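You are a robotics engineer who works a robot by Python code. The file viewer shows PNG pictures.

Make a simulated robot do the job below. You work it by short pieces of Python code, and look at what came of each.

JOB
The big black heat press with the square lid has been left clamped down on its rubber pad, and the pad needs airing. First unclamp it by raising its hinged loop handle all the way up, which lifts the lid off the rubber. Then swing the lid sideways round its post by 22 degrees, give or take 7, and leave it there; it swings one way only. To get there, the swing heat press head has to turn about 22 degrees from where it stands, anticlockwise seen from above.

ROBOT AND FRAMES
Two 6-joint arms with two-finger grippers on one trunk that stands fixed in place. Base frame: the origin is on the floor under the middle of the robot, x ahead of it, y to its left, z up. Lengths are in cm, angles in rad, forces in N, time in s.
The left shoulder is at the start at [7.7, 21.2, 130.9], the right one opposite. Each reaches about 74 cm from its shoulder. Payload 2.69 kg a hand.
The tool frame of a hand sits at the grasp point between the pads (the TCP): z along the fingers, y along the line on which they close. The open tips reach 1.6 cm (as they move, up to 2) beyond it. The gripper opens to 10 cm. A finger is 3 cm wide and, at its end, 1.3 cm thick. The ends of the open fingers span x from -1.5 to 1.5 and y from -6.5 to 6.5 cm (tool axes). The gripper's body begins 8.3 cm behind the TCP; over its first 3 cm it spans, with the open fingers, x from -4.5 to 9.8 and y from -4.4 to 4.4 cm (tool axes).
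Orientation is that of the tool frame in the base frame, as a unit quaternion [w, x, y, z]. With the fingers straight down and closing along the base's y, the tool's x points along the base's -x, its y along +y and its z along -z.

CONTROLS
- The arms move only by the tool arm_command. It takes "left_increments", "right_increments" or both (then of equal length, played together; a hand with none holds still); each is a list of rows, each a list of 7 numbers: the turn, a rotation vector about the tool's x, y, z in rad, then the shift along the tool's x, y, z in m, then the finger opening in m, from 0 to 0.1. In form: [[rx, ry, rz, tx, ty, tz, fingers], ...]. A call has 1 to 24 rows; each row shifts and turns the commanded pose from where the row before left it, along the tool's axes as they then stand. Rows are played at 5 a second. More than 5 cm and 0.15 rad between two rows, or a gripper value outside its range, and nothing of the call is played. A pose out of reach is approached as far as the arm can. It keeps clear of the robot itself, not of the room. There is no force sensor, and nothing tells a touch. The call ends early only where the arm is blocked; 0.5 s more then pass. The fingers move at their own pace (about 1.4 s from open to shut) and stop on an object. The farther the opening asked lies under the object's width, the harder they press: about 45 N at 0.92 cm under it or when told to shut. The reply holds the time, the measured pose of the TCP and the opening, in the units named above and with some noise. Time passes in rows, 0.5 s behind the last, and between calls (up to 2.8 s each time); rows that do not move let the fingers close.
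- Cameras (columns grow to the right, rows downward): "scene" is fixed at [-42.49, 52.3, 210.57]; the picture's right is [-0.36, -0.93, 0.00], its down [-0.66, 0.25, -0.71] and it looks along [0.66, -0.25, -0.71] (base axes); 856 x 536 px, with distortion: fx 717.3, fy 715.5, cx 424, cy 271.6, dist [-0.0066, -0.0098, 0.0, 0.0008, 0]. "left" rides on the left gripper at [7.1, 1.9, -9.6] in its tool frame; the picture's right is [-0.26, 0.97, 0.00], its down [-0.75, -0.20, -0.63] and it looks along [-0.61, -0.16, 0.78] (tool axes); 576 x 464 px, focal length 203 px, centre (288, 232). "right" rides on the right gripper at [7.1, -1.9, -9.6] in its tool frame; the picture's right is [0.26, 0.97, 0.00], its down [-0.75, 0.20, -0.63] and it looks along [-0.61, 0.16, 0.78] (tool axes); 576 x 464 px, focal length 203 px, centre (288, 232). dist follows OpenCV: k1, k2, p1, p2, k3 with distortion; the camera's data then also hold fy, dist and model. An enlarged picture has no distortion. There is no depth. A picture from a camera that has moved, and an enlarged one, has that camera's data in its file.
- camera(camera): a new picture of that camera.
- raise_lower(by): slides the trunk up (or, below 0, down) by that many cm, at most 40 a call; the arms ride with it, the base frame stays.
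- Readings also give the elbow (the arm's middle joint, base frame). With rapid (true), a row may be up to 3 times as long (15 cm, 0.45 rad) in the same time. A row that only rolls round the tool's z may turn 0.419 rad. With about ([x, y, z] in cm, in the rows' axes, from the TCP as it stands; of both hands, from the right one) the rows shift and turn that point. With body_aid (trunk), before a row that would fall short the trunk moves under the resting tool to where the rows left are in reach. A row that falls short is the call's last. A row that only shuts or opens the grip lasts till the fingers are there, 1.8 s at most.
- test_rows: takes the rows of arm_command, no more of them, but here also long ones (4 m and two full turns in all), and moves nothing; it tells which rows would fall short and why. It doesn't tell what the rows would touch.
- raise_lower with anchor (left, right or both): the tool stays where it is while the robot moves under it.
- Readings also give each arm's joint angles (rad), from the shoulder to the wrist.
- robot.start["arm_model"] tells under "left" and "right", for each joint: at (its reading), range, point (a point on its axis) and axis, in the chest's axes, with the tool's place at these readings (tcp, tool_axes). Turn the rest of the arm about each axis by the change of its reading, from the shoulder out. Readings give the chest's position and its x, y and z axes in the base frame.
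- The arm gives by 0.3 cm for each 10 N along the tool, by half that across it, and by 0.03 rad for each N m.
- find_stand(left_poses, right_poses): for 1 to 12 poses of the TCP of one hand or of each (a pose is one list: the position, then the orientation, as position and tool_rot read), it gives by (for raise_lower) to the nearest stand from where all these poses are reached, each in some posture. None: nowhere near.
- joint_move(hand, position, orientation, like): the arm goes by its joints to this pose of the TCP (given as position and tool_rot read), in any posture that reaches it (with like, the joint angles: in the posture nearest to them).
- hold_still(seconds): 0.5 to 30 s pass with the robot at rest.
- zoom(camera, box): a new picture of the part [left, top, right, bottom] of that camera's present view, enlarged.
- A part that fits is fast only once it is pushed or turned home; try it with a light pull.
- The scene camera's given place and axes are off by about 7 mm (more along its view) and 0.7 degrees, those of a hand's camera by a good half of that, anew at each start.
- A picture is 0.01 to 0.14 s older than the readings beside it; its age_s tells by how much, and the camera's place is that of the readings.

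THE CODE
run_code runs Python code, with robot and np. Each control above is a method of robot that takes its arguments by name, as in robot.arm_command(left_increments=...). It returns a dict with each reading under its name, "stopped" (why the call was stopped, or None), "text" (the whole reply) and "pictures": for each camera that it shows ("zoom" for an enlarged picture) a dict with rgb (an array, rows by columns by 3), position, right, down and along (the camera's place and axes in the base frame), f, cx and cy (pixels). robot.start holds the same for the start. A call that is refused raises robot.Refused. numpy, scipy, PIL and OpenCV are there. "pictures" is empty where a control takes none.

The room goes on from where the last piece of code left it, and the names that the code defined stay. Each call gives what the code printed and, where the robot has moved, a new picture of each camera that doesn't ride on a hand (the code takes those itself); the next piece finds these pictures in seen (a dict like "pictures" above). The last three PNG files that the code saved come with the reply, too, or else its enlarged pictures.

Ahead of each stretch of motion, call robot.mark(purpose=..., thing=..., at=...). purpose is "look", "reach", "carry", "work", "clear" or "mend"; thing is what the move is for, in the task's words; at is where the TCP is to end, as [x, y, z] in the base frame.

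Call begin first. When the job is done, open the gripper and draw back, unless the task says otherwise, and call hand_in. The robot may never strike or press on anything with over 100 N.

Request:
begin()

```text
The code runs in /workdir/runs/start0.
t: 0.0
left_position: [24.81, 28.95, 142.42]
left_tool_rot: [0.001, 0.0, 1.0, -0.001]
left_grip_width: 10.02
left_joint angles: [0.368, 2.56, 0.0, 1.684, -0.541, 1.824, -2.965]
left_elbow: [3.68, 37.4, 154.54]
right_position: [27.05, -28.74, 135.02]
right_tool_rot: [0.0, 0.0, 1.0, 0.0]
right_grip_width: 10.02
right_joint angles: [0.286, 2.456, 0.0, 1.906, -0.646, 1.578, -2.848]
right_elbow: [5.54, -39.27, 153.35]
trunk travel left (down, up): [-86.6, 7.4]
chest position: [0.01, 0.05, 130.74]
chest axes: [[1.0, 0.0, -0.0001], [0.0, 1.0, 0.0], [0.0001, 0.0, 1.0]]
at 0 s; pictures: scene
```

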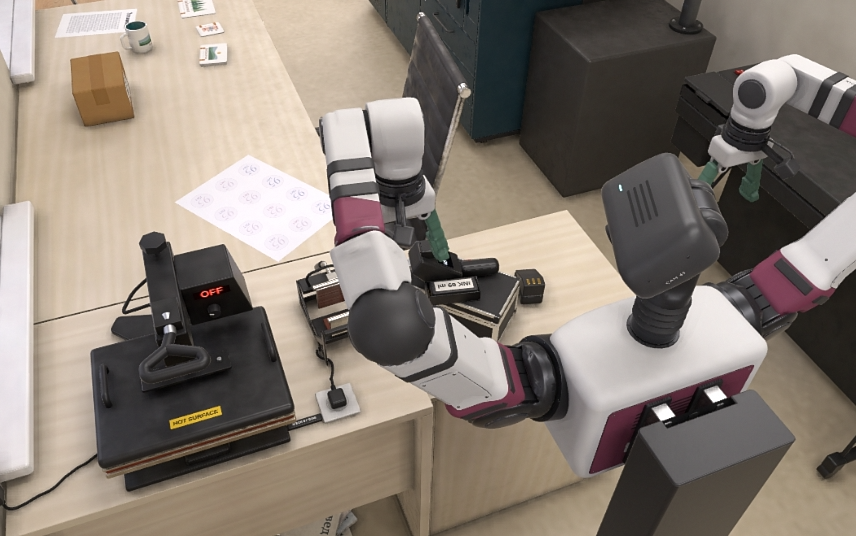

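```python
import numpy as np, json
from PIL import Image
print(robot.start.keys())
print(robot.start['arm_model'])
print({k:v for k,v in robot.start['pictures']['scene'].items() if k!='rgb'})
z=robot.zoom(camera='scene',box=[60,210,340,510])
Image.fromarray(z['pictures']['zoom']['rgb']).save('z1.png')
print(z['text'])
print({k:v for k,v in z['pictures']['zoom'].items() if k!='rgb'})
l=robot.camera(camera='left'); Image.fromarray(l['pictures']['left']['rgb']).save('l.png')
r=robot.camera(camera='right'); Image.fromarray(r['pictures']['right']['rgb']).save('r.png')
print({k:v for k,v in l['pictures']['left'].items() if k!='rgb'})
```

```text
dict_keys(['stopped', 'text', 't', 'left_position', 'left_tool_rot', 'left_grip_width', 'left_joint angles', 'left_elbow', 'right_position', 'right_tool_rot', 'right_grip_width', 'right_joint angles', 'right_elbow', 'trunk travel left (down, up)', 'chest position', 'chest axes', 'pictures', 'arm_model'])
{'left': {'at': [0.36826, 2.56005, 0.0, 1.68494, -0.5407, 1.823, -2.96479], 'range': [[-1.15192, 2.96706], [-0.40143, 2.56563], [0.0, 0.0], [0.03491, 2.51327], [-2.86234, 2.86234], [-2.00713, 2.00713], [-3.00197, 3.00197]], 'point': [[6.99, 14.8, 0.01], [7.68, 21.19, 0.13], [5.7, 26.04, 6.99], [3.66, 37.06, 23.94], [10.5, 37.29, 28.11], [24.75, 28.97, 32.14], [24.76, 28.95, 26.64]], 'axis': [[0.0, -0.9553, -0.2955], [0.9329, -0.1064, 0.344], [0.0, 0.0, 0.0], [0.2779, 0.8203, -0.4999], [-0.9529, 0.1697, -0.2512], [0.1759, 0.9844, -0.002], [-0.0013, 0.0023, 1.0]], 'slides': [False, False, False, False, False, False, False], 'tcp': [24.78, 28.92, 11.64], 'tool_axes': [[-1.0, 0.0001, -0.0013], [0.0001, 1.0, -0.0023], [0.0013, -0.0023, -1.0]]}, 'right': {'at': [0.28536, 2.45515, 0.0, 1.90607, -0.64542, 1.57725, -2.84803], 'range': [[-1.15192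, 2.96706], [-0.40143, 2.56563], [0.0, 0.0], [0.03491, 2.51327], [-2.86234, 2.86234], [-2.00713, 2.00713], [-3.00197, 3.00197]], 'point': [[6.99, -14.8, 0.01], [7.53, -21.2, 0.08], [6.19, -26.73, 6.57], [5.7, -39.4, 22.46], [13.38, -38.81, 24.7], [27.05, -28.73, 24.81], [27.05, -28.73, 19.31]], 'axis': [[0.0, -0.9553, 0.2955], [-0.9595, -0.0832, -0.269], [0.0, 0.0, 0.0], [-0.2348, 0.7635, 0.6016], [0.9572, 0.2892, 0.0066], [-0.2892, 0.9573, 0.0001], [0.0, 0.0001, -1.0]], 'slides': [False, False, False, False, False, False, False], 'tcp': [27.05, -28.73, 4.31], 'tool_axes': [[-1.0, 0.0, 0.0], [0.0, 1.0, 0.0001], [0.0, 0.0001, -1.0]]}}
{'position': array([-42.49,  52.3 , 210.57]), 'right': array([-0.3588, -0.9334,  0.    ]), 'down': array([-0.6588,  0.2533, -0.7084]), 'along': array([ 0.6612, -0.2542, -0.7058]), 'f': 717.3, 'cx': 424.0, 'cy': 271.6, 'fy': 715.5, 'dist': array([-0.0066, -0.0098,  0.    ,  0.0008,  0.    ]), 'model': 'radial', 'age_s': 0.072}
1.78 times; it has an f, cx and cy of its own
{'position': array([-42.49,  52.3 , 210.57]), 'right': array([-0.3588, -0.9334,  0.    ]), 'down': array([-0.6588,  0.2533, -0.7084]), 'along': array([ 0.6612, -0.2542, -0.7058]), 'f': 1274.3, 'cx': 776.8, 'cy': 109.9, 'age_s': 0.072}
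{'position': array([ 17.84,  30.75, 151.97]), 'right': array([ 0.257 ,  0.9664, -0.0016]), 'down': array([ 0.7492, -0.1982,  0.6321]), 'along': array([ 0.6104, -0.1637, -0.7749]), 'f': 203.3, 'cx': 288.0, 'cy': 232.0, 'age_s': 0.051}
at 0 s; pictures: z1.png, l.png, r.png
```

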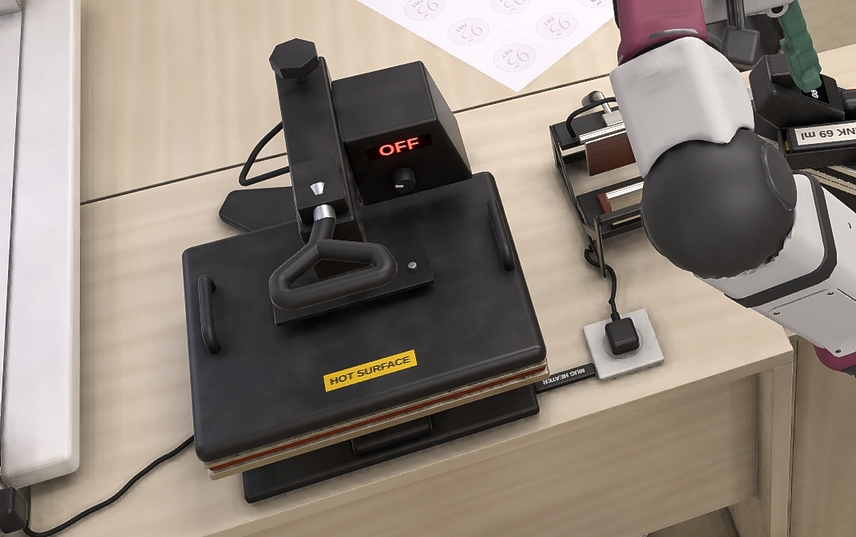

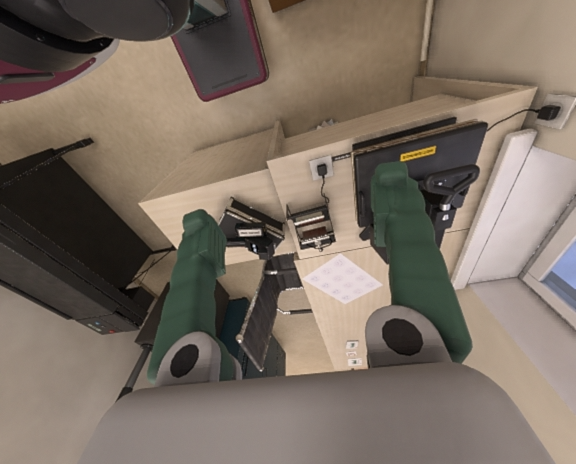

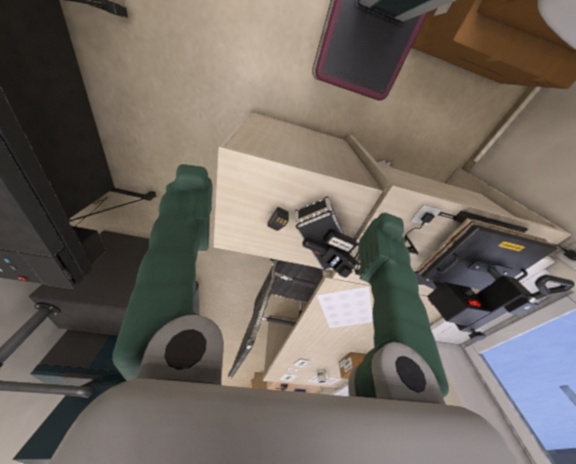

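```python
P={}
def Z(cam,box,name):
    z=robot.zoom(camera=cam,box=box)
    p=z['pictures']['zoom']; P[name]=p
    Image.fromarray(p['rgb']).save(name+'.png'); print(name,p['rgb'].shape,z['text'])
    return p
P['z1']=z['pictures']['zoom']
P['s0']=robot.start['pictures']['scene']
P['l0']=l['pictures']['left'];P['r0']=r['pictures']['right']
Z('scene',[100,220,260,400],'zs')
Z('left',[345,105,505,265],'zl')
Z('right',[416,200,576,350],'zr')
```

```text
zs (537, 856, 3) 2.97 times; it has an f, cx and cy of its own
zl (464, 576, 3) 2.90 times; it has an f, cx and cy of its own
zr (464, 576, 3) 3.09 times; it has an f, cx and cy of its own
at 0 s; pictures: zs.png, zl.png, zr.png
```

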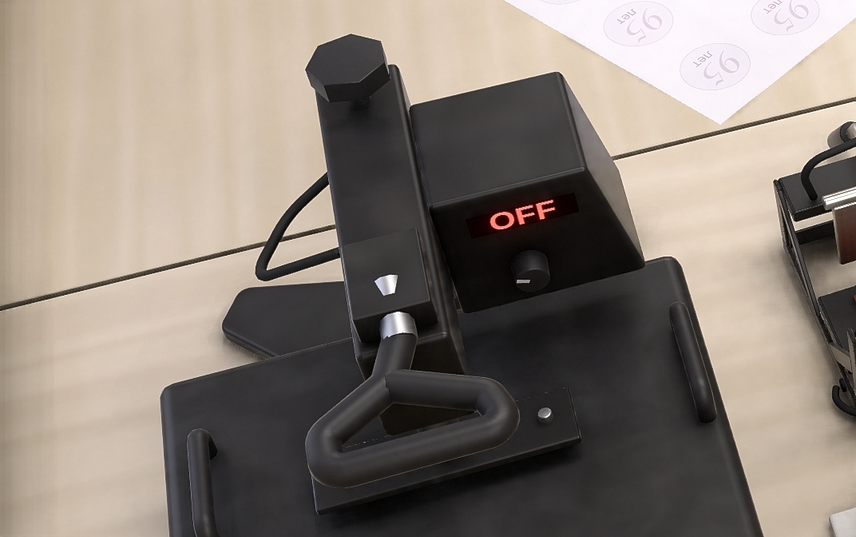

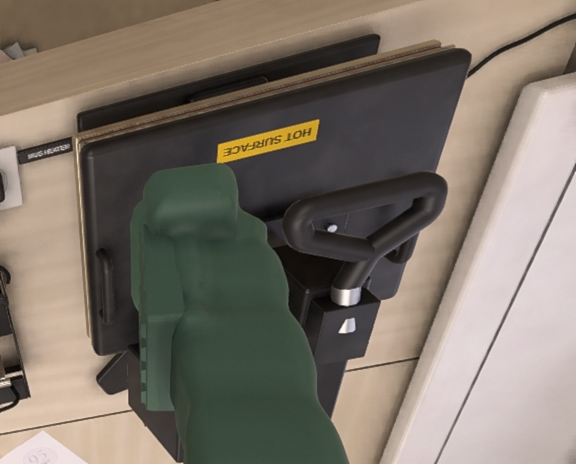

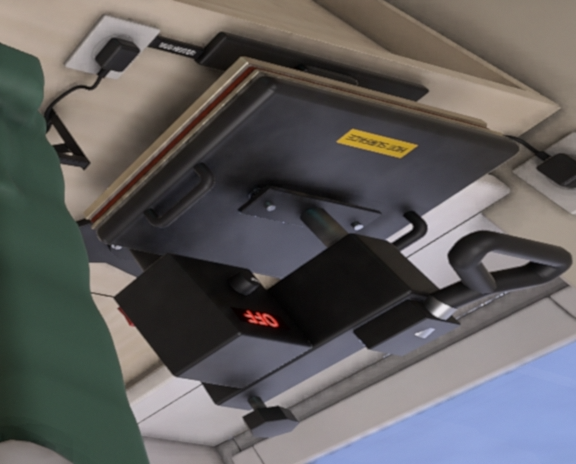

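```python
import cv2
def ray(p,u,v):
    if 'dist' in p and p['dist'] is not None:
        K=np.array([[p['f'],0,p['cx']],[0,p.get('fy',p['f']),p['cy']],[0,0,1]])
        x,y=cv2.undistortPoints(np.array([[[u,v]]],float),K,np.array(p['dist'],float))[0,0]
    else:
        x=(u-p['cx'])/p['f'];y=(v-p['cy'])/p.get('fy',p['f'])
    d=np.array(p['along'])+x*np.array(p['right'])+y*np.array(p['down'])
    return np.array(p['position'],float),d/np.linalg.norm(d)
def proj(p,X):
    d=np.array(X,float)-p['position']
    zc=d@p['along']
    return np.array([p['cx']+p['f']*(d@p['right'])/zc,p['cy']+p.get('fy',p['f'])*(d@p['down'])/zc])
def tri(obs):
    A=np.zeros((3,3));b=np.zeros(3);rs=[]
    for n,u,v in obs:
        o,d=ray(P[n],u,v);M=np.eye(3)-np.outer(d,d);A+=M;b+=M@o;rs.append((o,M))
    X=np.linalg.solve(A,b)
    return X,[round(float(np.linalg.norm(M@(X-o))),2) for o,M in rs]
def onz(n,u,v,z):
    o,d=ray(P[n],u,v);return o+d*(z-o[2])/d[2]
np.set_printoptions(precision=2,suppress=True)
pts={'lab FL':[('z1',326,392),('zl',319,120),('zr',418,146)],
'lab BL':[('z1',322,378),('zl',317,140),('zr',402,158)],
'lab FR':[('z1',416,365),('zl',219,143),('zr',351,128)],
'lab BR':[('z1',413,350),('zl',217,163),('zr',336,142)],
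'mark':[('zs',386,285),('zl',347,326),('zr',425,334)],
'collar':[('zs',398,324),('zl',346,295),('zr',438,307)],
'knob':[('zs',346,60),('zr',272,426)],
'screwR':[('zs',545,413),('zr',270,208)],
'screwL':[('zl',332,228),('zr',359,226)],
'lidFL':[('z1',198,458),('zl',468,52),('zr',518,146)],
'lidFR':[('z1',545,357),('zl',85,146),('zr',272,80)],
'lidBR':[('z1',490,174),('zl',96,352),('zr',100,236)],
'lidBL':[('z1',185,250),('zl',394,297)],
'Y':[('zs',392,385),('zl',373,246)],
}
for k,o in pts.items(): print(k,*tri(o))
Z('scene',[130,290,220,400],'zs2')
Z('left',[415,155,495,235],'zl2')
Z('right',[496,255,576,335],'zr2')
```

```text
lab FL [48.23 70.35 87.71] [0.93, 1.16, 0.3]
lab BL [50.42 70.58 87.59] [0.88, 1.13, 0.32]
lab FR [48.23 60.38 87.45] [1.03, 1.12, 0.16]
lab BR [50.4  60.33 87.58] [0.98, 1.14, 0.21]
mark [ 60.95  65.33 106.33] [0.82, 1.16, 0.42]
collar [ 58.12  65.22 105.08] [0.99, 1.05, 0.28]
knob [ 82.84  65.85 107.76] [0.4, 0.4]
screwR [60.92 58.89 90.25] [0.31, 0.31]
screwL [59.17 70.61 91.29] [0.36, 0.36]
lidFL [45.55 84.45 86.52] [0.96, 1.27, 0.4]
lidFR [45.06 46.42 86.47] [0.84, 0.94, 0.12]
lidBR [75.23 46.43 86.1 ] [1.12, 1.05, 0.24]
lidBL [77.06 85.15 85.14] [0.98, 0.98]
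Y [ 54.    66.63 104.09] [0.88, 0.88]
zs2 (537, 856, 3) 4.85 times; it has an f, cx and cy of its own
zl2 (464, 576, 3) 5.80 times; it has an f, cx and cy of its own
zr2 (464, 576, 3) 5.80 times; it has an f, cx and cy of its own
at 0 s; pictures: zs2.png, zl2.png, zr2.png
```

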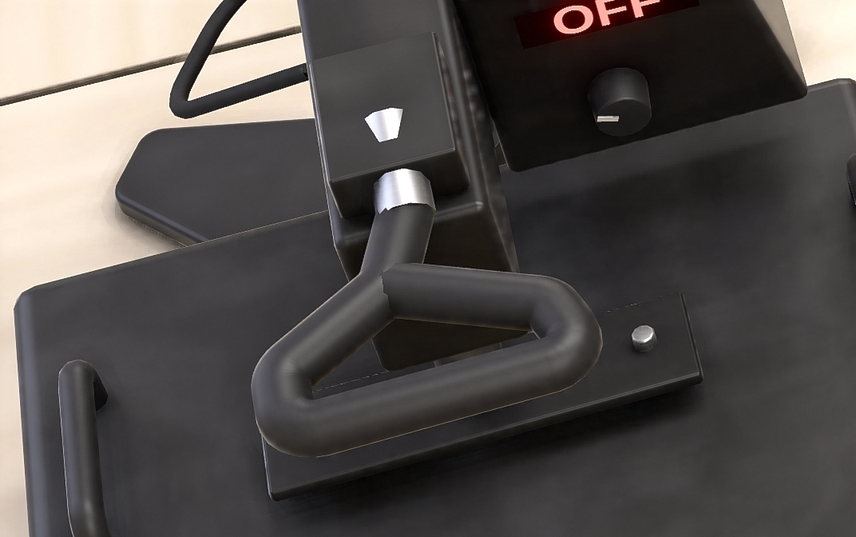

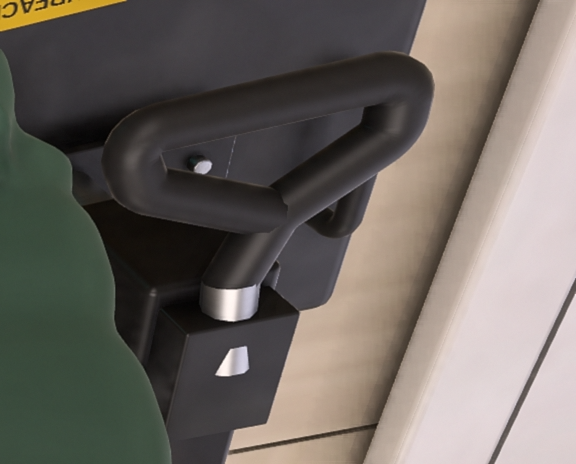

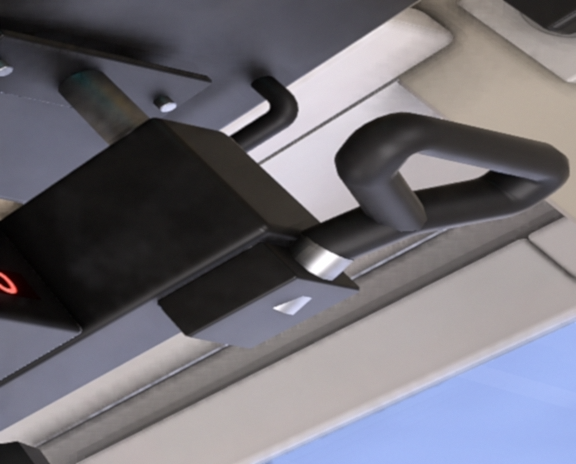

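```python
Z('scene',[160,140,380,440],'zs3')
Z('left',[260,145,400,315],'zl3')
Z('right',[300,190,460,340],'zr3')
```

```text
zs3 (537, 856, 3) 1.78 times; it has an f, cx and cy of its own
zl3 (464, 576, 3) 2.73 times; it has an f, cx and cy of its own
zr3 (464, 576, 3) 3.09 times; it has an f, cx and cy of its own
at 0 s; pictures: zs3.png, zl3.png, zr3.png
```

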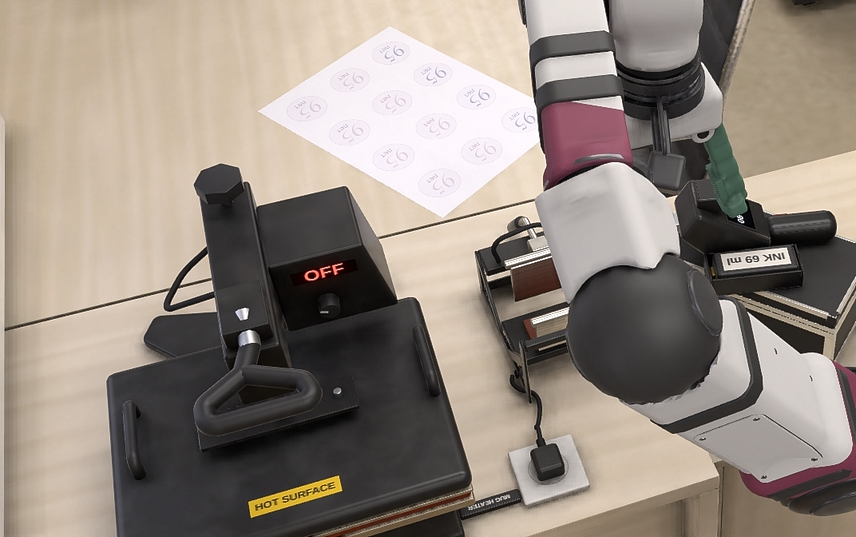

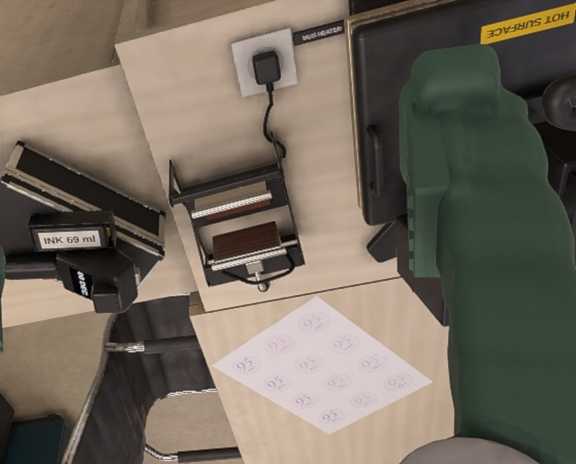

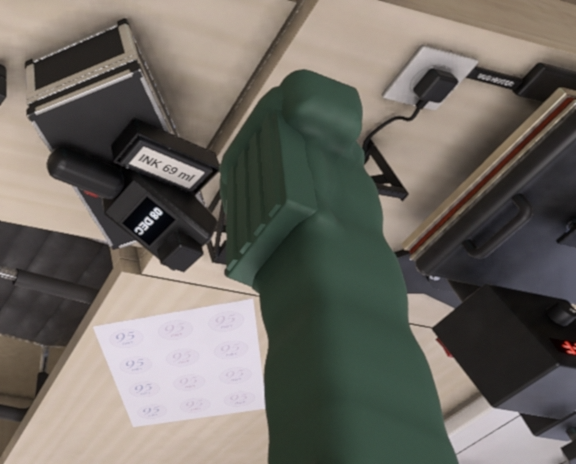

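```python
from scipy.optimize import least_squares
from scipy.spatial.transform import Rotation as Rot
pts.update({
'papN':[('zs3',443,217),('zl3',317,295),('zr3',254,299)],
'papL':[('zs3',258,110),('zl3',432,382)],
'papF':[('zs3',390,27),('zl3',329,433),('zr3',132,426)],
'papR':[('zl3',212,365),('zr3',94,326)],
'sockFR':[('zs3',589,484),('zl3',232,43),('zr3',424,45)],
'sockFL':[('zs3',524,504),('zl3',291,28),('zr3',478,60)],
'sockBR':[('zs3',571,434),('zl3',241,96),('zr3',383,95)],
'inkFL':[('zs3',724,271),('zl3',100,229),('zr3',205,171)],
'inkBR':[('zs3',789,248),('zl3',35,250),('zr3',130,162)],
'blkFL':[('zs2',329,180),('zl2',299,312),('zr2',359,288)],
'blkFR':[('zs2',456,150),('zl2',187,335),('zr2',293,277)],
'blkBR':[('zs2',435,32),('zl2',167,440),('zr2',190,337)],
'blkBL':[('zs2',309,62),('zl2',266,424),('zr2',252,347)],
'blkFRb':[('zs2',466,190),('zl2',160,307),('zr2',266,238)],
})
pts['mark']=[('zs2',384,124),('zl2',233,362),('zr2',293,305)]
pts['screwL']=[('zl2',202,165),('zr2',167,106)]
del pts['Y'],pts['collar']
camof={n:('scene' if n[:2] in('zs','z1','s0') else 'left' if n[:2] in('zl','l0') else 'right') for n in P}
def corr(p,c):
    q=dict(p);R0=np.array([p['right'],p['down'],p['along']]).T
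    u,s,vt=np.linalg.svd(R0);R0=u@vt
    R=R0@Rot.from_rotvec(c[3:]).as_matrix()
    q['position']=p['position']+R0@c[:3];q['right'],q['down'],q['along']=R.T
    return q
cams=['scene','left','right']
sig={'scene':np.array([.5,.5,.9,.008,.008,.008]),'left':np.array([.25,.25,.3,.005,.005,.005]),'right':np.array([.25,.25,.3,.005,.005,.005])}
def BA(pts):
    keys=list(pts);X0=np.array([tri(pts[k])[0] for k in keys])
    def res(x):
        C={c:x[6*i:6*i+6] for i,c in enumerate(cams)};X=x[18:].reshape(-1,3);out=[]
        Q={n:corr(P[n],C[camof[n]]) for n in P}
        for k,Xk in zip(keys,X):
            for n,u,v in pts[k]: out+=list((proj(Q[n],Xk)-[u,v])/1.5)
        for c in cams: out+=list(C[c]/sig[c])
        return np.array(out)
    s=least_squares(res,np.r_[np.zeros(18),X0.ravel()],loss='soft_l1')
    C={c:s.x[6*i:6*i+6] for i,c in enumerate(cams)}
    Q={n:corr(P[n],C[camof[n]]) for n in P}
    X=dict(zip(keys,s.x[18:].reshape(-1,3)))
    for k in keys: print(k,X[k],[round(float(np.linalg.norm(proj(Q[n],X[k])-[u,v])),1) for n,u,v in pts[k]])
    for c in cams: print(c,C[c][:3],np.degrees(C[c][3:]))
    return C,Q,X
C,Q,X=BA(pts)
def triq(obs):
    A=np.zeros((3,3));b=np.zeros(3);rs=[]
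    for n,u,v in obs:
        o,d=ray(Q[n],u,v);M=np.eye(3)-np.outer(d,d);A+=M;b+=M@o;rs.append((o,M))
    X=np.linalg.solve(A,b)
    return X,[round(float(np.linalg.norm(M@(X-o))),2) for o,M in rs]
for k,o in {'LF':[('zs2',295,425),('zl2',405,80),('zr2',545,168)],'RF':[('zs2',568,358),('zl2',140,135),('zr2',398,140)],
 'RB':[('zs2',560,308),('zl2',135,183),('zr2',365,172)],'LB':[('zs2',283,380),('zl2',400,125),('zr2',520,190)],
 'Y':[('zs2',390,293),('zl2',280,210),('zr2',410,210)],'collar':[('zs2',404,200),('zl2',230,295),('zr2',325,258)]}.items(): print(k,*triq(o))
```

```text
lab FL [48.23 69.99 87.23] [0.7, 0.2, 0.5]
lab BL [50.41 70.2  87.14] [1.4, 0.8, 0.5]
lab FR [48.26 60.06 86.9 ] [0.8, 1.0, 0.3]
lab BR [50.41 59.99 87.06] [0.1, 0.6, 0.7]
mark [ 60.77  64.84 106.04] [0.5, 1.1, 0.6]
knob [ 82.31  64.79 107.18] [0.6, 1.3]
screwR [60.46 57.84 89.73] [0.3, 0.5]
screwL [60.48 72.19 89.63] [0.7, 1.0]
lidFL [45.55 84.05 86.07] [0.7, 0.5, 0.4]
lidFR [45.1  46.11 85.82] [1.1, 0.5, 1.5]
lidBR [75.17 45.98 85.7 ] [1.2, 0.1, 1.2]
lidBL [74.83 83.52 87.19] [0.4, 0.4]
papN [101.34  37.99  74.22] [0.6, 1.1, 0.3]
papL [136.75  60.83  74.47] [0.3, 0.4]
papF [153.79  35.76  73.37] [0.5, 1.1, 0.4]
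papR [117.94  13.09  73.68] [0.1, 0.1]
sockFR [47.08 31.72 74.88] [0.9, 0.3, 1.1]
sockFL [47.21 40.04 74.79] [0.8, 0.2, 1.0]
sockBR [55.23 31.54 74.88] [0.8, 0.3, 0.7]
inkFL [64.94  6.8  86.79] [0.9, 1.0, 0.3]
inkBR [65.34 -3.13 87.63] [2.8, 3.3, 0.2]
blkFL [ 58.6   67.25 105.91] [1.3, 0.6, 1.0]
blkFR [ 58.61  62.43 105.85] [1.3, 1.2, 1.3]
blkBR [ 65.15  62.36 106.03] [1.2, 5.1, 1.5]
blkBL [ 65.29  67.26 105.99] [0.6, 1.7, 1.1]
blkFRb [ 58.36  62.49 103.66] [1.2, 2.8, 2.8]
scene [ 0.15 -0.13  0.44] [-0.26  0.35 -0.27]
left [ 0.06 -0.02 -0.22] [-0.11  0.12  0.44]
right [-0.04 -0.02  0.14] [ 0.07 -0.29 -0.22]
LF [ 48.69  70.13 103.93] [0.07, 0.11, 0.06]
RF [ 48.78  60.07 103.61] [0.2, 0.15, 0.35]
RB [ 50.91  59.94 104.12] [0.22, 0.19, 0.4]
LB [ 50.49  70.22 104.34] [0.12, 0.11, 0.21]
Y [ 53.37  65.98 104.48] [0.08, 0.22, 0.19]
collar [ 57.64  64.75 104.83] [0.02, 0.03, 0.05]
at 0 s; pictures: none, as the robot has not moved
```

```python
AM=robot.start['arm_model']['left']
q_at=np.array(AM['at']);rng=np.array(AM['range']);pt=np.array(AM['point']);ax=np.array(AM['axis'])
tcp0=np.array(AM['tcp']);R0=np.array(AM['tool_axes']).T
chest=np.array(robot.start['chest position'])
act=[0,1,3,4,5,6]
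def fk(q,chest=chest,full=False):
    R=np.eye(3);t=np.zeros(3);js=[]
    for i in range(7):
        js.append(R@pt[i]+t+chest)
        if i==2: continue
        Ri=Rot.from_rotvec(ax[i]/np.linalg.norm(ax[i])*(q[i]-q_at[i])).as_matrix()
        t=t+R@(pt[i]-Ri@pt[i]);R=R@Ri
    if full: return R@tcp0+t+chest,R@R0,js
    return R@tcp0+t+chest,R@R0
def ik(p,R,q0,chest=chest):
    def res(x):
        q=np.zeros(7);q[act]=x;pp,RR=fk(q,chest)
        return np.r_[pp-p,20*Rot.from_matrix(R.T@RR).as_rotvec()]
    x0=np.clip(np.array(q0)[act],rng[act,0]+1e-4,rng[act,1]-1e-4)
    s=least_squares(res,x0,bounds=(rng[act,0],rng[act,1]))
    q=np.zeros(7);q[act]=s.x
    return q,float(np.linalg.norm(s.fun))
def toolR(al,psi,side):
    al,psi=np.radians([al,psi])
    c=np.array([np.sin(al),0,np.cos(al)]);f=np.array([np.cos(al),0,-np.sin(al)])
    zt=np.cos(psi)*f+np.sin(psi)*np.array([0,1,0]);yt=side*c
    return np.array([np.cross(yt,zt),yt,zt]).T
H=np.array([61.8,65,104.9]);B0=np.array([48.7,65,103.8])
def bar(th,y,H=H,B0=B0):
    p=H+Rot.from_rotvec([0,np.radians(th),0]).apply(B0-H);p[1]=y;return p
rs=np.random.default_rng(0)
def allik(p,R,chest=chest,n=25):
    sols=[]
    for i in range(n):
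        q,e=ik(p,R,rs.uniform(rng[:,0],rng[:,1]),chest)
        if e<0.05 and not any(np.abs(q-s).max()<0.05 for s in sols): sols.append(q)
    return sols
for side in(1,-1):
    R=toolR(-20,40,side);print('side',side,'tool x',R[:,0])
    for s in allik(bar(0,64),R): print(s,fk(s,full=True)[2][3])
# reach margin table: horizontal wrist distance
for th in(60,75,90,105):
    print('th',th,bar(th,64))
    for al in(20,30,40,50,60):
        print('  al',al,[round(float(np.linalg.norm((bar(th,64)-20.5*toolR(al,psi,1)[:,2])[:2]-[8.8,20.8])),1) for psi in(20,30,40,50,60)])
```

```text
side 1 tool x [-0.6   0.77 -0.22]
[ 0.26  0.76  0.    0.49 -2.23 -0.79  1.78] [ 16.81  40.67 111.54]
[ 0.17  0.69  0.    1.07  1.47  0.66 -2.12] [ 14.66  39.37 109.48]
side -1 tool x [ 0.6  -0.77  0.22]
[0.17 0.69 0.   1.07 1.47 0.66 1.02] [ 14.65  39.38 109.48]
[ 0.26  0.76  0.    0.49 -2.22 -0.79 -1.36] [ 16.79  40.68 111.54]
th 60 [ 54.3   64.   115.69]
  al 20 [45.4, 43.8, 43.0, 43.0, 44.0]
  al 30 [46.3, 44.6, 43.8, 43.8, 44.6]
  al 40 [47.5, 45.9, 45.0, 44.8, 45.4]
  al 50 [49.1, 47.4, 46.4, 46.1, 46.5]
  al 60 [51.0, 49.3, 48.2, 47.6, 47.7]
th 75 [ 57.35  64.   117.27]
  al 20 [47.3, 45.8, 45.2, 45.4, 46.5]
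  al 30 [48.2, 46.8, 46.1, 46.2, 47.1]
  al 40 [49.5, 48.0, 47.3, 47.3, 48.0]
  al 50 [51.2, 49.6, 48.8, 48.6, 49.1]
  al 60 [53.1, 51.6, 50.6, 50.2, 50.3]
th 90 [ 60.7  64.  118. ]
  al 20 [49.5, 48.2, 47.8, 48.1, 49.3]
  al 30 [50.5, 49.2, 48.7, 48.9, 50.0]
  al 40 [51.9, 50.5, 49.9, 50.0, 50.9]
  al 50 [53.6, 52.2, 51.5, 51.4, 52.0]
  al 60 [55.6, 54.2, 53.3, 53.0, 53.2]
th 105 [ 64.13  64.   117.84]
  al 20 [51.9, 50.8, 50.5, 51.0, 52.3]
  al 30 [52.9, 51.8, 51.4, 51.8, 53.0]
  al 40 [54.4, 53.2, 52.7, 52.9, 53.9]
  al 50 [56.2, 54.9, 54.3, 54.3, 55.0]
  al 60 [58.3, 57.0, 56.2, 56.0, 56.3]
at 0 s; pictures: none, as the robot has not moved
```

```python
qA=np.array([0.17,0.69,0,1.07,1.47,0.66,1.02]);qB=np.array([0.26,0.76,0,0.49,-2.22,-0.79,-1.36])
def bestik(p,R,ch,seeds):
    out=[ik(p,R,s,ch) for s in seeds]
    return out
for nm,q0 in(('A',qA),('B',qB)):
  for dz in (5,0,-10,-20):
    ch=chest+[0,0,dz]
    for psi in(30,45):
        q=q0.copy();row=[]
        for th,al in((0,-20),(15,-10),(30,0),(45,10),(60,20),(75,30),(90,40),(100,40)):
            q,e=ik(bar(th,64),toolR(al,psi,-1),q,ch);row.append('%d:%.1f(el %.2f w %.2f %.2f)'%(th,e,q[3],q[4],q[5]))
        print(nm,dz,psi,' '.join(row))
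```

```text
A 5 30 0:1.7(el 0.39 w 0.69 0.86) 15:0.0(el 1.04 w 1.23 0.47) 30:0.0(el 1.31 w 2.25 0.33) 45:1.1(el 1.27 w 2.86 0.30) 60:4.7(el 1.22 w 2.86 0.35) 75:7.6(el 1.05 w 2.86 0.50) 90:6.7(el 0.03 w 2.86 0.40) 100:6.1(el 0.03 w 2.86 0.38)
A 5 45 0:0.2(el 0.43 w 1.07 0.84) 15:2.3(el 0.03 w 0.84 0.88) 30:4.9(el 0.03 w 0.83 0.75) 45:6.7(el 0.03 w 0.93 0.54) 60:6.9(el 0.03 w 1.74 0.24) 75:5.0(el 0.03 w 2.86 0.32) 90:2.2(el 0.03 w 2.86 0.48) 100:1.2(el 0.03 w 2.86 0.45)
A 0 30 0:0.0(el 0.82 w 0.93 0.69) 15:0.0(el 1.33 w 1.82 0.44) 30:0.0(el 1.43 w 2.57 0.40) 45:2.2(el 1.39 w 2.86 0.37) 60:6.1(el 1.33 w 2.86 0.40) 75:9.0(el 1.15 w 2.86 0.62) 90:7.4(el 0.03 w 2.86 0.55) 100:6.7(el 0.03 w 2.86 0.50)
A 0 45 0:0.0(el 1.12 w 1.65 0.71) 15:0.0(el 1.39 w 2.22 0.70) 30:0.0(el 1.48 w 2.66 0.73) 45:1.3(el 1.45 w 2.86 0.77) 60:3.8(el 1.34 w 2.86 0.85) 75:5.0(el 1.11 w 2.86 0.94) 90:2.9(el 0.03 w 2.86 0.58) 100:1.7(el 0.03 w 2.86 0.54)
A -10 30 0:0.0(el 1.45 w 1.87 0.58) 15:0.0(el 1.59 w 2.43 0.56) 30:0.6(el 1.57 w 2.86 0.51) 45:4.3(el 1.55 w 2.86 0.41) 60:1.5(el 1.38 w 2.85 0.42) 75:2.4(el 1.08 w 1.21 0.10) 90:3.6(el 1.09 w 1.11 0.09) 100:5.6(el 1.06 w 1.10 0.14)
A -10 45 0:0.0(el 1.52 w 2.25 0.81) 15:0.0(el 1.63 w 2.65 0.86) 30:1.3(el 1.63 w 2.86 0.87) 45:4.4(el 1.56 w 2.86 0.90) 60:6.5(el 1.40 w 2.86 1.04) 75:6.8(el 1.05 w 2.86 1.14) 90:3.1(el 0.03 w 2.86 0.75) 100:2.1(el 0.03 w 2.86 0.70)
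A -20 30 0:0.0(el 1.65 w 2.37 0.70) 15:0.0(el 1.68 w 2.75 0.66) 30:0.0(el 1.61 w 2.86 0.78) 45:1.5(el 1.43 w 2.86 0.43) 60:1.5(el 1.16 w 2.86 0.06) 75:0.5(el 1.15 w 1.52 -0.07) 90:4.7(el 1.09 w 1.10 -0.02) 100:5.9(el 1.04 w 1.07 0.05)
A -20 45 0:0.0(el 1.70 w 2.64 0.95) 15:1.2(el 1.71 w 2.86 0.95) 30:4.5(el 1.67 w 2.86 0.91) 45:7.3(el 1.55 w 2.86 1.03) 60:8.3(el 1.26 w 2.86 1.24) 75:4.9(el 0.03 w 2.86 0.84) 90:2.0(el 0.03 w 2.86 0.86) 100:2.0(el 0.03 w 2.86 0.81)
B 5 30 0:2.3(el 0.08 w -2.65 -0.98) 15:0.0(el 0.53 w -2.53 -0.66) 30:0.0(el 0.86 w -2.25 -0.31) 45:0.0(el 0.95 w -1.60 -0.09) 60:0.0(el 1.05 w -2.49 0.35) 75:0.0(el 0.88 w -2.37 0.56) 90:0.0(el 0.54 w -2.45 0.68) 100:0.1(el 0.04 w -2.35 0.45)
B 5 45 0:1.1(el 0.03 w -2.36 -0.94) 15:2.2(el 0.03 w -2.41 -0.87) 30:0.0(el 0.89 w -1.48 -0.47) 45:0.6(el 1.02 w -0.97 -0.46) 60:3.7(el 0.83 w -1.09 -0.35) 75:5.2(el 0.03 w -1.42 -0.18) 90:5.2(el 0.03 w -1.54 -0.10) 100:4.8(el 0.03 w -1.55 -0.10)
B 0 30 0:0.0(el 0.27 w -2.58 -0.92) 15:0.0(el 0.83 w -2.25 -0.50) 30:0.0(el 1.02 w -1.85 -0.25) 45:0.8(el 1.14 w -0.77 -0.18) 60:0.0(el 1.14 w -2.43 0.45) 75:0.0(el 0.95 w -2.35 0.68) 90:0.0(el 0.62 w -2.47 0.82) 100:0.0(el 0.29 w -2.50 0.67)
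B 0 45 0:0.0(el 0.53 w -2.07 -0.78) 15:0.0(el 0.90 w -1.64 -0.57) 30:0.0(el 1.11 w -1.09 -0.52) 45:2.2(el 1.11 w -0.92 -0.48) 60:5.4(el 0.91 w -1.05 -0.34) 75:6.9(el 0.03 w -1.45 -0.12) 90:6.8(el 0.03 w -1.58 -0.02) 100:6.2(el 0.03 w -1.59 -0.05)
B -10 30 0:0.0(el 0.94 w -2.04 -0.58) 15:0.0(el 1.14 w -1.62 -0.38) 30:0.0(el 1.32 w -0.81 -0.31) 45:2.8(el 1.36 w -0.49 -0.26) 60:0.0(el 1.18 w -2.24 0.62) 75:0.0(el 0.96 w -2.30 0.89) 90:0.0(el 0.57 w -2.53 1.00) 100:0.0(el 0.09 w -2.64 0.76)
B -10 45 0:0.0(el 1.04 w -1.50 -0.66) 15:0.0(el 1.28 w -1.02 -0.62) 30:1.4(el 1.38 w -0.70 -0.63) 45:5.0(el 1.31 w -0.72 -0.49) 60:8.3(el 1.05 w -0.92 -0.29) 75:0.0(el 1.13 w -2.79 1.06) 90:0.8(el 0.81 w -2.86 1.07) 100:1.7(el 0.63 w -2.86 0.96)
B -20 30 0:0.0(el 1.20 w -1.51 -0.50) 15:0.0(el 1.36 w -0.99 -0.42) 30:0.0(el 1.50 w -0.31 -0.44) 45:1.6(el 1.55 w 0.09 -0.41) 60:0.4(el 1.17 w -0.17 -0.06) 75:0.0(el 0.78 w 0.16 0.31) 90:3.1(el 0.51 w 0.22 0.54) 100:4.9(el 0.59 w 0.31 0.45)
B -20 45 0:0.0(el 1.35 w -0.98 -0.70) 15:0.0(el 1.53 w -0.55 -0.78) 30:2.5(el 1.64 w -0.25 -0.77) 45:0.0(el 1.50 w 0.07 -0.68) 60:0.0(el 1.37 w 0.44 -0.49) 75:1.2(el 1.22 w 0.85 -0.33) 90:5.2(el 1.13 w 0.76 -0.22) 100:6.6(el 1.05 w 0.68 -0.13)
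at 0 s; pictures: none, as the robot has not moved
```

```python
qC=np.array([0.8,1.2,0,1.0,-2.3,0.7,1.0])
for side in(-1,1):
    print(side,allik(bar(75,64),toolR(35,30,side)))
qC=[s for s in allik(bar(75,64),toolR(35,30,-1)) if s[4]<0 and s[5]>0][0]
for dz in (5,0,-10,-20,-30):
    ch=chest+[0,0,dz]
    for psi in(10,20,30,40):
        q=qC.copy();row=[]
        for th,al in((75,45),(60,40),(45,35),(30,28),(15,15),(0,5)):
            q,e=ik(bar(th,64),toolR(al,psi,-1),q,ch);row.append('%d:%.1f(el %.2f w %.2f %.2f)'%(th,e,q[3],q[4],q[5]))
        mx=[]
        for th in(75,90,100):
            q=qC.copy();best=None
            for al in range(20,85,5):
                q,e=ik(bar(th,64),toolR(al,psi,-1),qC,ch)
                if e<0.05: best=al
            mx.append(best)
        print(dz,psi,' '.join(row),mx)
```

```text
-1 [array([ 0.54,  0.97,  0.  ,  1.22,  0.38, -0.95,  1.8 ]), array([ 0.57,  1.19,  0.  ,  0.91, -2.36,  0.78, -1.68])]
1 [array([ 0.57,  1.19,  0.  ,  0.92, -2.36,  0.78,  1.47]), array([ 0.54,  0.97,  0.  ,  1.22,  0.38, -0.95, -1.34])]
5 10 75:0.0(el 0.03 w -1.85 0.86) 60:0.0(el 0.55 w -1.62 0.81) 45:0.0(el 0.70 w -1.38 0.65) 30:0.0(el 0.76 w -1.02 0.49) 15:3.4(el 0.88 w -0.80 0.31) 0:7.2(el 0.90 w -0.79 0.22) [45, None, None]
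5 20 75:0.0(el 0.55 w -2.11 0.83) 60:0.0(el 0.79 w -1.95 0.71) 45:0.0(el 0.90 w -1.80 0.52) 30:0.0(el 0.92 w -1.47 0.29) 15:2.3(el 0.97 w -0.84 0.08) 0:6.1(el 0.97 w -0.83 -0.00) [55, 40, None]
5 30 75:0.0(el 0.76 w -2.45 0.84) 60:0.0(el 0.98 w -2.37 0.75) 45:0.0(el 1.09 w -2.37 0.59) 30:0.0(el 1.13 w -2.49 0.39) 15:0.0(el 0.92 w -2.10 -0.07) 0:0.0(el 0.67 w -2.59 -0.36) [65, 50, 35]
5 40 75:0.0(el 0.90 w -2.79 0.93) 60:0.0(el 1.11 w -2.75 0.88) 45:0.0(el 1.23 w -2.80 0.78) 30:0.9(el 1.25 w -2.86 0.62) 15:3.4(el 1.06 w -2.86 0.25) 0:0.0(el 0.67 w -2.05 -0.40) [55, 40, None]
0 10 75:0.0(el 0.18 w -1.96 0.98) 60:0.0(el 0.61 w -1.68 0.90) 45:0.0(el 0.79 w -1.43 0.72) 30:0.0(el 0.88 w -1.11 0.51) 15:2.0(el 0.96 w -0.71 0.32) 0:5.7(el 0.98 w -0.71 0.22) [45, 30, None]
0 20 75:0.0(el 0.60 w -2.15 0.95) 60:0.0(el 0.85 w -1.96 0.82) 45:0.0(el 0.98 w -1.81 0.61) 30:0.0(el 1.03 w -1.62 0.35) 15:0.9(el 1.07 w -0.75 0.06) 0:4.6(el 1.08 w -0.76 -0.03) [55, 45, 30]
0 30 75:0.0(el 0.81 w -2.44 0.96) 60:0.0(el 1.03 w -2.33 0.85) 45:0.0(el 1.16 w -2.30 0.69) 30:0.0(el 1.23 w -2.43 0.48) 15:0.7(el 1.24 w -2.86 0.25) 0:0.0(el 0.90 w -2.22 -0.25) [65, 50, 40]
0 40 75:0.0(el 0.95 w -2.74 1.03) 60:0.0(el 1.16 w -2.67 0.98) 45:0.0(el 1.29 w -2.69 0.87) 30:0.0(el 1.38 w -2.84 0.74) 15:2.9(el 1.28 w -2.86 0.46) 0:0.0(el 0.92 w -1.56 -0.36) [55, 45, 35]
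-10 10 75:0.4(el 0.03 w -2.23 1.09) 60:0.0(el 0.58 w -1.82 1.12) 45:0.0(el 0.82 w -1.49 0.90) 30:0.0(el 0.98 w -1.14 0.59) 15:0.0(el 1.13 w -0.50 0.27) 0:3.4(el 1.12 w -0.53 0.21) [40, 25, None]
-10 20 75:0.0(el 0.51 w -2.29 1.14) 60:0.0(el 0.83 w -2.00 1.04) 45:0.0(el 1.01 w -1.77 0.80) 30:0.0(el 1.13 w -1.57 0.47) 15:0.0(el 1.20 w -1.09 0.07) 0:0.0(el 1.16 w -2.47 -0.11) [50, 40, 30]
-10 30 75:0.0(el 0.76 w -2.48 1.16) 60:0.0(el 1.01 w -2.27 1.06) 45:0.0(el 1.18 w -2.14 0.86) 30:0.0(el 1.30 w -2.18 0.59) 15:0.0(el 1.45 w -2.80 0.43) 0:2.6(el 1.31 w -2.86 0.23) [60, 45, 40]
-10 40 75:0.0(el 0.92 w -2.72 1.21) 60:0.0(el 1.15 w -2.56 1.15) 45:0.0(el 1.31 w -2.49 1.02) 30:0.0(el 1.44 w -2.57 0.85) 15:0.9(el 1.52 w -2.86 0.71) 0:4.0(el 1.41 w -2.86 0.53) [55, 45, 35]
-20 10 75:2.2(el 0.05 w -2.47 1.18) 60:0.0(el 0.23 w -2.22 1.27) 45:0.0(el 0.66 w -1.72 1.18) 30:0.0(el 0.91 w -1.20 0.80) 15:0.0(el 1.27 w -0.11 0.20) 0:2.1(el 1.18 w -0.32 0.22) [30, None, None]
-20 20 75:0.6(el 0.08 w -2.65 1.13) 60:0.0(el 0.64 w -2.22 1.27) 45:0.0(el 0.90 w -1.87 1.08) 30:0.0(el 1.08 w -1.46 0.65) 15:0.1(el 1.35 w -0.45 -0.04) 0:0.0(el 1.24 w -1.95 -0.11) [40, 25, 20]
-20 30 75:0.0(el 0.48 w -2.70 1.24) 60:0.0(el 0.86 w -2.38 1.27) 45:0.0(el 1.07 w -2.12 1.09) 30:0.0(el 1.23 w -1.92 0.72) 15:0.0(el 1.43 w -2.49 0.36) 0:1.4(el 1.50 w -2.86 0.43) [45, 35, 25]
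-20 40 75:0.0(el 0.71 w -2.85 1.30) 60:0.0(el 1.02 w -2.60 1.31) 45:0.0(el 1.21 w -2.41 1.19) 30:0.0(el 1.37 w -2.33 0.95) 15:0.0(el 1.54 w -2.64 0.74) 0:1.6(el 1.58 w -2.86 0.72) [45, 35, 25]
-30 10 75:5.1(el 0.09 w -2.68 1.24) 60:2.5(el 0.07 w -2.59 1.27) 45:0.0(el 0.08 w -2.41 1.30) 30:0.0(el 0.67 w -1.65 1.20) 15:0.5(el 1.04 w -0.43 0.47) 0:1.6(el 1.18 w -0.08 0.27) [None, None, None]
-30 20 75:3.5(el 0.12 w -2.84 1.19) 60:0.8(el 0.10 w -2.75 1.22) 45:0.0(el 0.61 w -2.26 1.35) 30:0.0(el 0.90 w -1.76 1.08) 15:1.2(el 1.09 w -0.90 0.34) 0:1.8(el 1.30 w -0.49 -0.06) [20, None, None]
-30 30 75:2.5(el 0.33 w -2.86 1.24) 60:0.0(el 0.46 w -2.76 1.32) 45:0.0(el 0.84 w -2.38 1.35) 30:0.0(el 1.07 w -2.01 1.07) 15:1.0(el 1.21 w -1.73 0.40) 0:1.0(el 1.49 w -2.86 0.41) [30, None, None]
-30 40 75:2.9(el 0.60 w -2.86 1.29) 60:0.0(el 0.72 w -2.86 1.38) 45:0.0(el 1.01 w -2.57 1.38) 30:0.0(el 1.21 w -2.32 1.18) 15:0.0(el 1.39 w -2.27 0.72) 0:0.0(el 1.57 w -2.72 0.68) [30, None, None]
at 0 s; pictures: none, as the robot has not moved
```

```python
rngF=rng.copy()
def ikf(p,R,q0,chest):
    # roll joint left free
    r=rng.copy();r[6]=[-9,9]
    def res(x):
        q=np.zeros(7);q[act]=x;pp,RR=fk(q,chest)
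        return np.r_[pp-p,20*Rot.from_matrix(R.T@RR).as_rotvec()]
    x0=np.clip(np.array(q0)[act],r[act,0]+1e-4,r[act,1]-1e-4)
    s=least_squares(res,x0,bounds=(r[act,0],r[act,1]),max_nfev=40)
    q=np.zeros(7);q[act]=s.x
    return q,float(np.linalg.norm(s.fun))
qD=np.array([0.54,0.97,0,1.22,0.38,-0.95,1.8])
import time;t0=time.time()
for nm,q0 in(('D',qD),):
 for dz in (5,-5,-15):
    ch=chest+[0,0,dz]
    for psi in(30,40,50,60):
        row=[]
        for th in(0,30,60,75,90,100):
            ok=[]
            for al in range(th-70,th+31,10):
                q,e=ikf(bar(th,64),toolR(al,psi,-1),q0,ch)
                if e<0.05 and q[5]<-0.25 and q[3]>0.2: ok.append(al-th)
            row.append('%d:%s'%(th,(min(ok),max(ok),len(ok)) if ok else None))
        print(nm,dz,psi,' '.join(row))
print(time.time()-t0)
```

```text
D 5 30 0:(30, 30, 1) 30:(-30, 30, 6) 60:(-70, 10, 7) 75:(-60, -10, 6) 90:(-70, -40, 4) 100:(-70, -60, 2)
D 5 40 0:(-10, 30, 5) 30:(-40, 30, 8) 60:(-70, 20, 10) 75:(-70, -10, 7) 90:(-70, -40, 4) 100:(-70, -60, 2)
D 5 50 0:(-10, 30, 5) 30:(-60, 30, 10) 60:(-70, 20, 10) 75:(-70, -10, 7) 90:(-70, -40, 4) 100:(-70, -70, 1)
D 5 60 0:(-10, 30, 5) 30:(-60, 30, 10) 60:(-70, 20, 10) 75:(-70, -10, 7) 90:(-70, -50, 3) 100:None
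D -5 30 0:(0, 30, 3) 30:(-70, 30, 10) 60:(-60, 10, 8) 75:(-70, -10, 7) 90:(-70, -40, 4) 100:(-70, -60, 2)
D -5 40 0:(-20, 30, 6) 30:(-70, 30, 11) 60:(-70, 20, 10) 75:(-70, -10, 7) 90:(-70, -40, 4) 100:(-70, -60, 2)
D -5 50 0:(-30, 30, 7) 30:(-70, 30, 11) 60:(-70, 20, 10) 75:(-70, -10, 7) 90:(-70, -40, 4) 100:(-70, -60, 2)
D -5 60 0:(-50, 30, 9) 30:(-70, 30, 11) 60:(-70, 30, 11) 75:(-70, 0, 8) 90:(-70, -40, 4) 100:(-70, -70, 1)
D -15 30 0:(-40, 30, 8) 30:(-70, 30, 11) 60:(-70, 0, 8) 75:(-70, -20, 6) 90:(-70, -50, 3) 100:(-70, -70, 1)
D -15 40 0:(-60, 30, 10) 30:(-70, 30, 11) 60:(-70, 10, 9) 75:(-70, -20, 6) 90:(-70, -50, 3) 100:(-70, -60, 2)
D -15 50 0:(-70, 30, 11) 30:(-70, 30, 11) 60:(-70, 20, 10) 75:(-70, -10, 7) 90:(-70, -40, 4) 100:(-70, -70, 1)
D -15 60 0:(-70, 30, 11) 30:(-70, 30, 11) 60:(-70, 20, 10) 75:(-70, -10, 7) 90:(-70, -50, 3) 100:(-70, -70, 1)
80.57642316818237
at 0 s; pictures: none, as the robot has not moved
```

```python
loop={'LF':np.array([48.7,70.1,103.85]),'RF':np.array([48.7,60.0,103.85]),'RB':np.array([50.7,59.9,104.15]),'LB':np.array([50.6,70.2,104.15]),'Y':np.array([53.4,65.9,104.5]),'C':np.array([57.6,64.8,104.83])}
segs=[('LF','RF'),('RF','RB'),('RB','Y'),('Y','LB'),('LB','LF'),('Y','C')]
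def overlay(p,loop,r=1.15,extra=[]):
    im=p['rgb'].copy();m=np.zeros(im.shape[:2],np.uint8)
    for a,b in segs:
        for s in np.linspace(0,1,40):
            Xp=loop[a]*(1-s)+loop[b]*s;uv=proj(p,Xp);d=(Xp-p['position'])@p['along']
            cv2.circle(m,(int(uv[0]*16),int(uv[1]*16)),int(16*r*p['f']/d),255,-1,shift=4)
    cs,_=cv2.findContours(m,cv2.RETR_LIST,cv2.CHAIN_APPROX_NONE)
    im=np.clip(255*(im/255.)**0.6,0,255).astype(np.uint8).copy()
    cv2.drawContours(im,cs,-1,(0,255,0),1)
    for e in extra:
        uv=proj(p,e);cv2.drawMarker(im,(int(uv[0]),int(uv[1])),(255,0,0),cv2.MARKER_CROSS,10)
    return im
for n in('zs2','zl2','zr2'): Image.fromarray(overlay(Q[n],loop,extra=[H])).save('o_'+n+'.png')
```

```text
at 0 s; pictures: o_zs2.png, o_zl2.png, o_zr2.png
```

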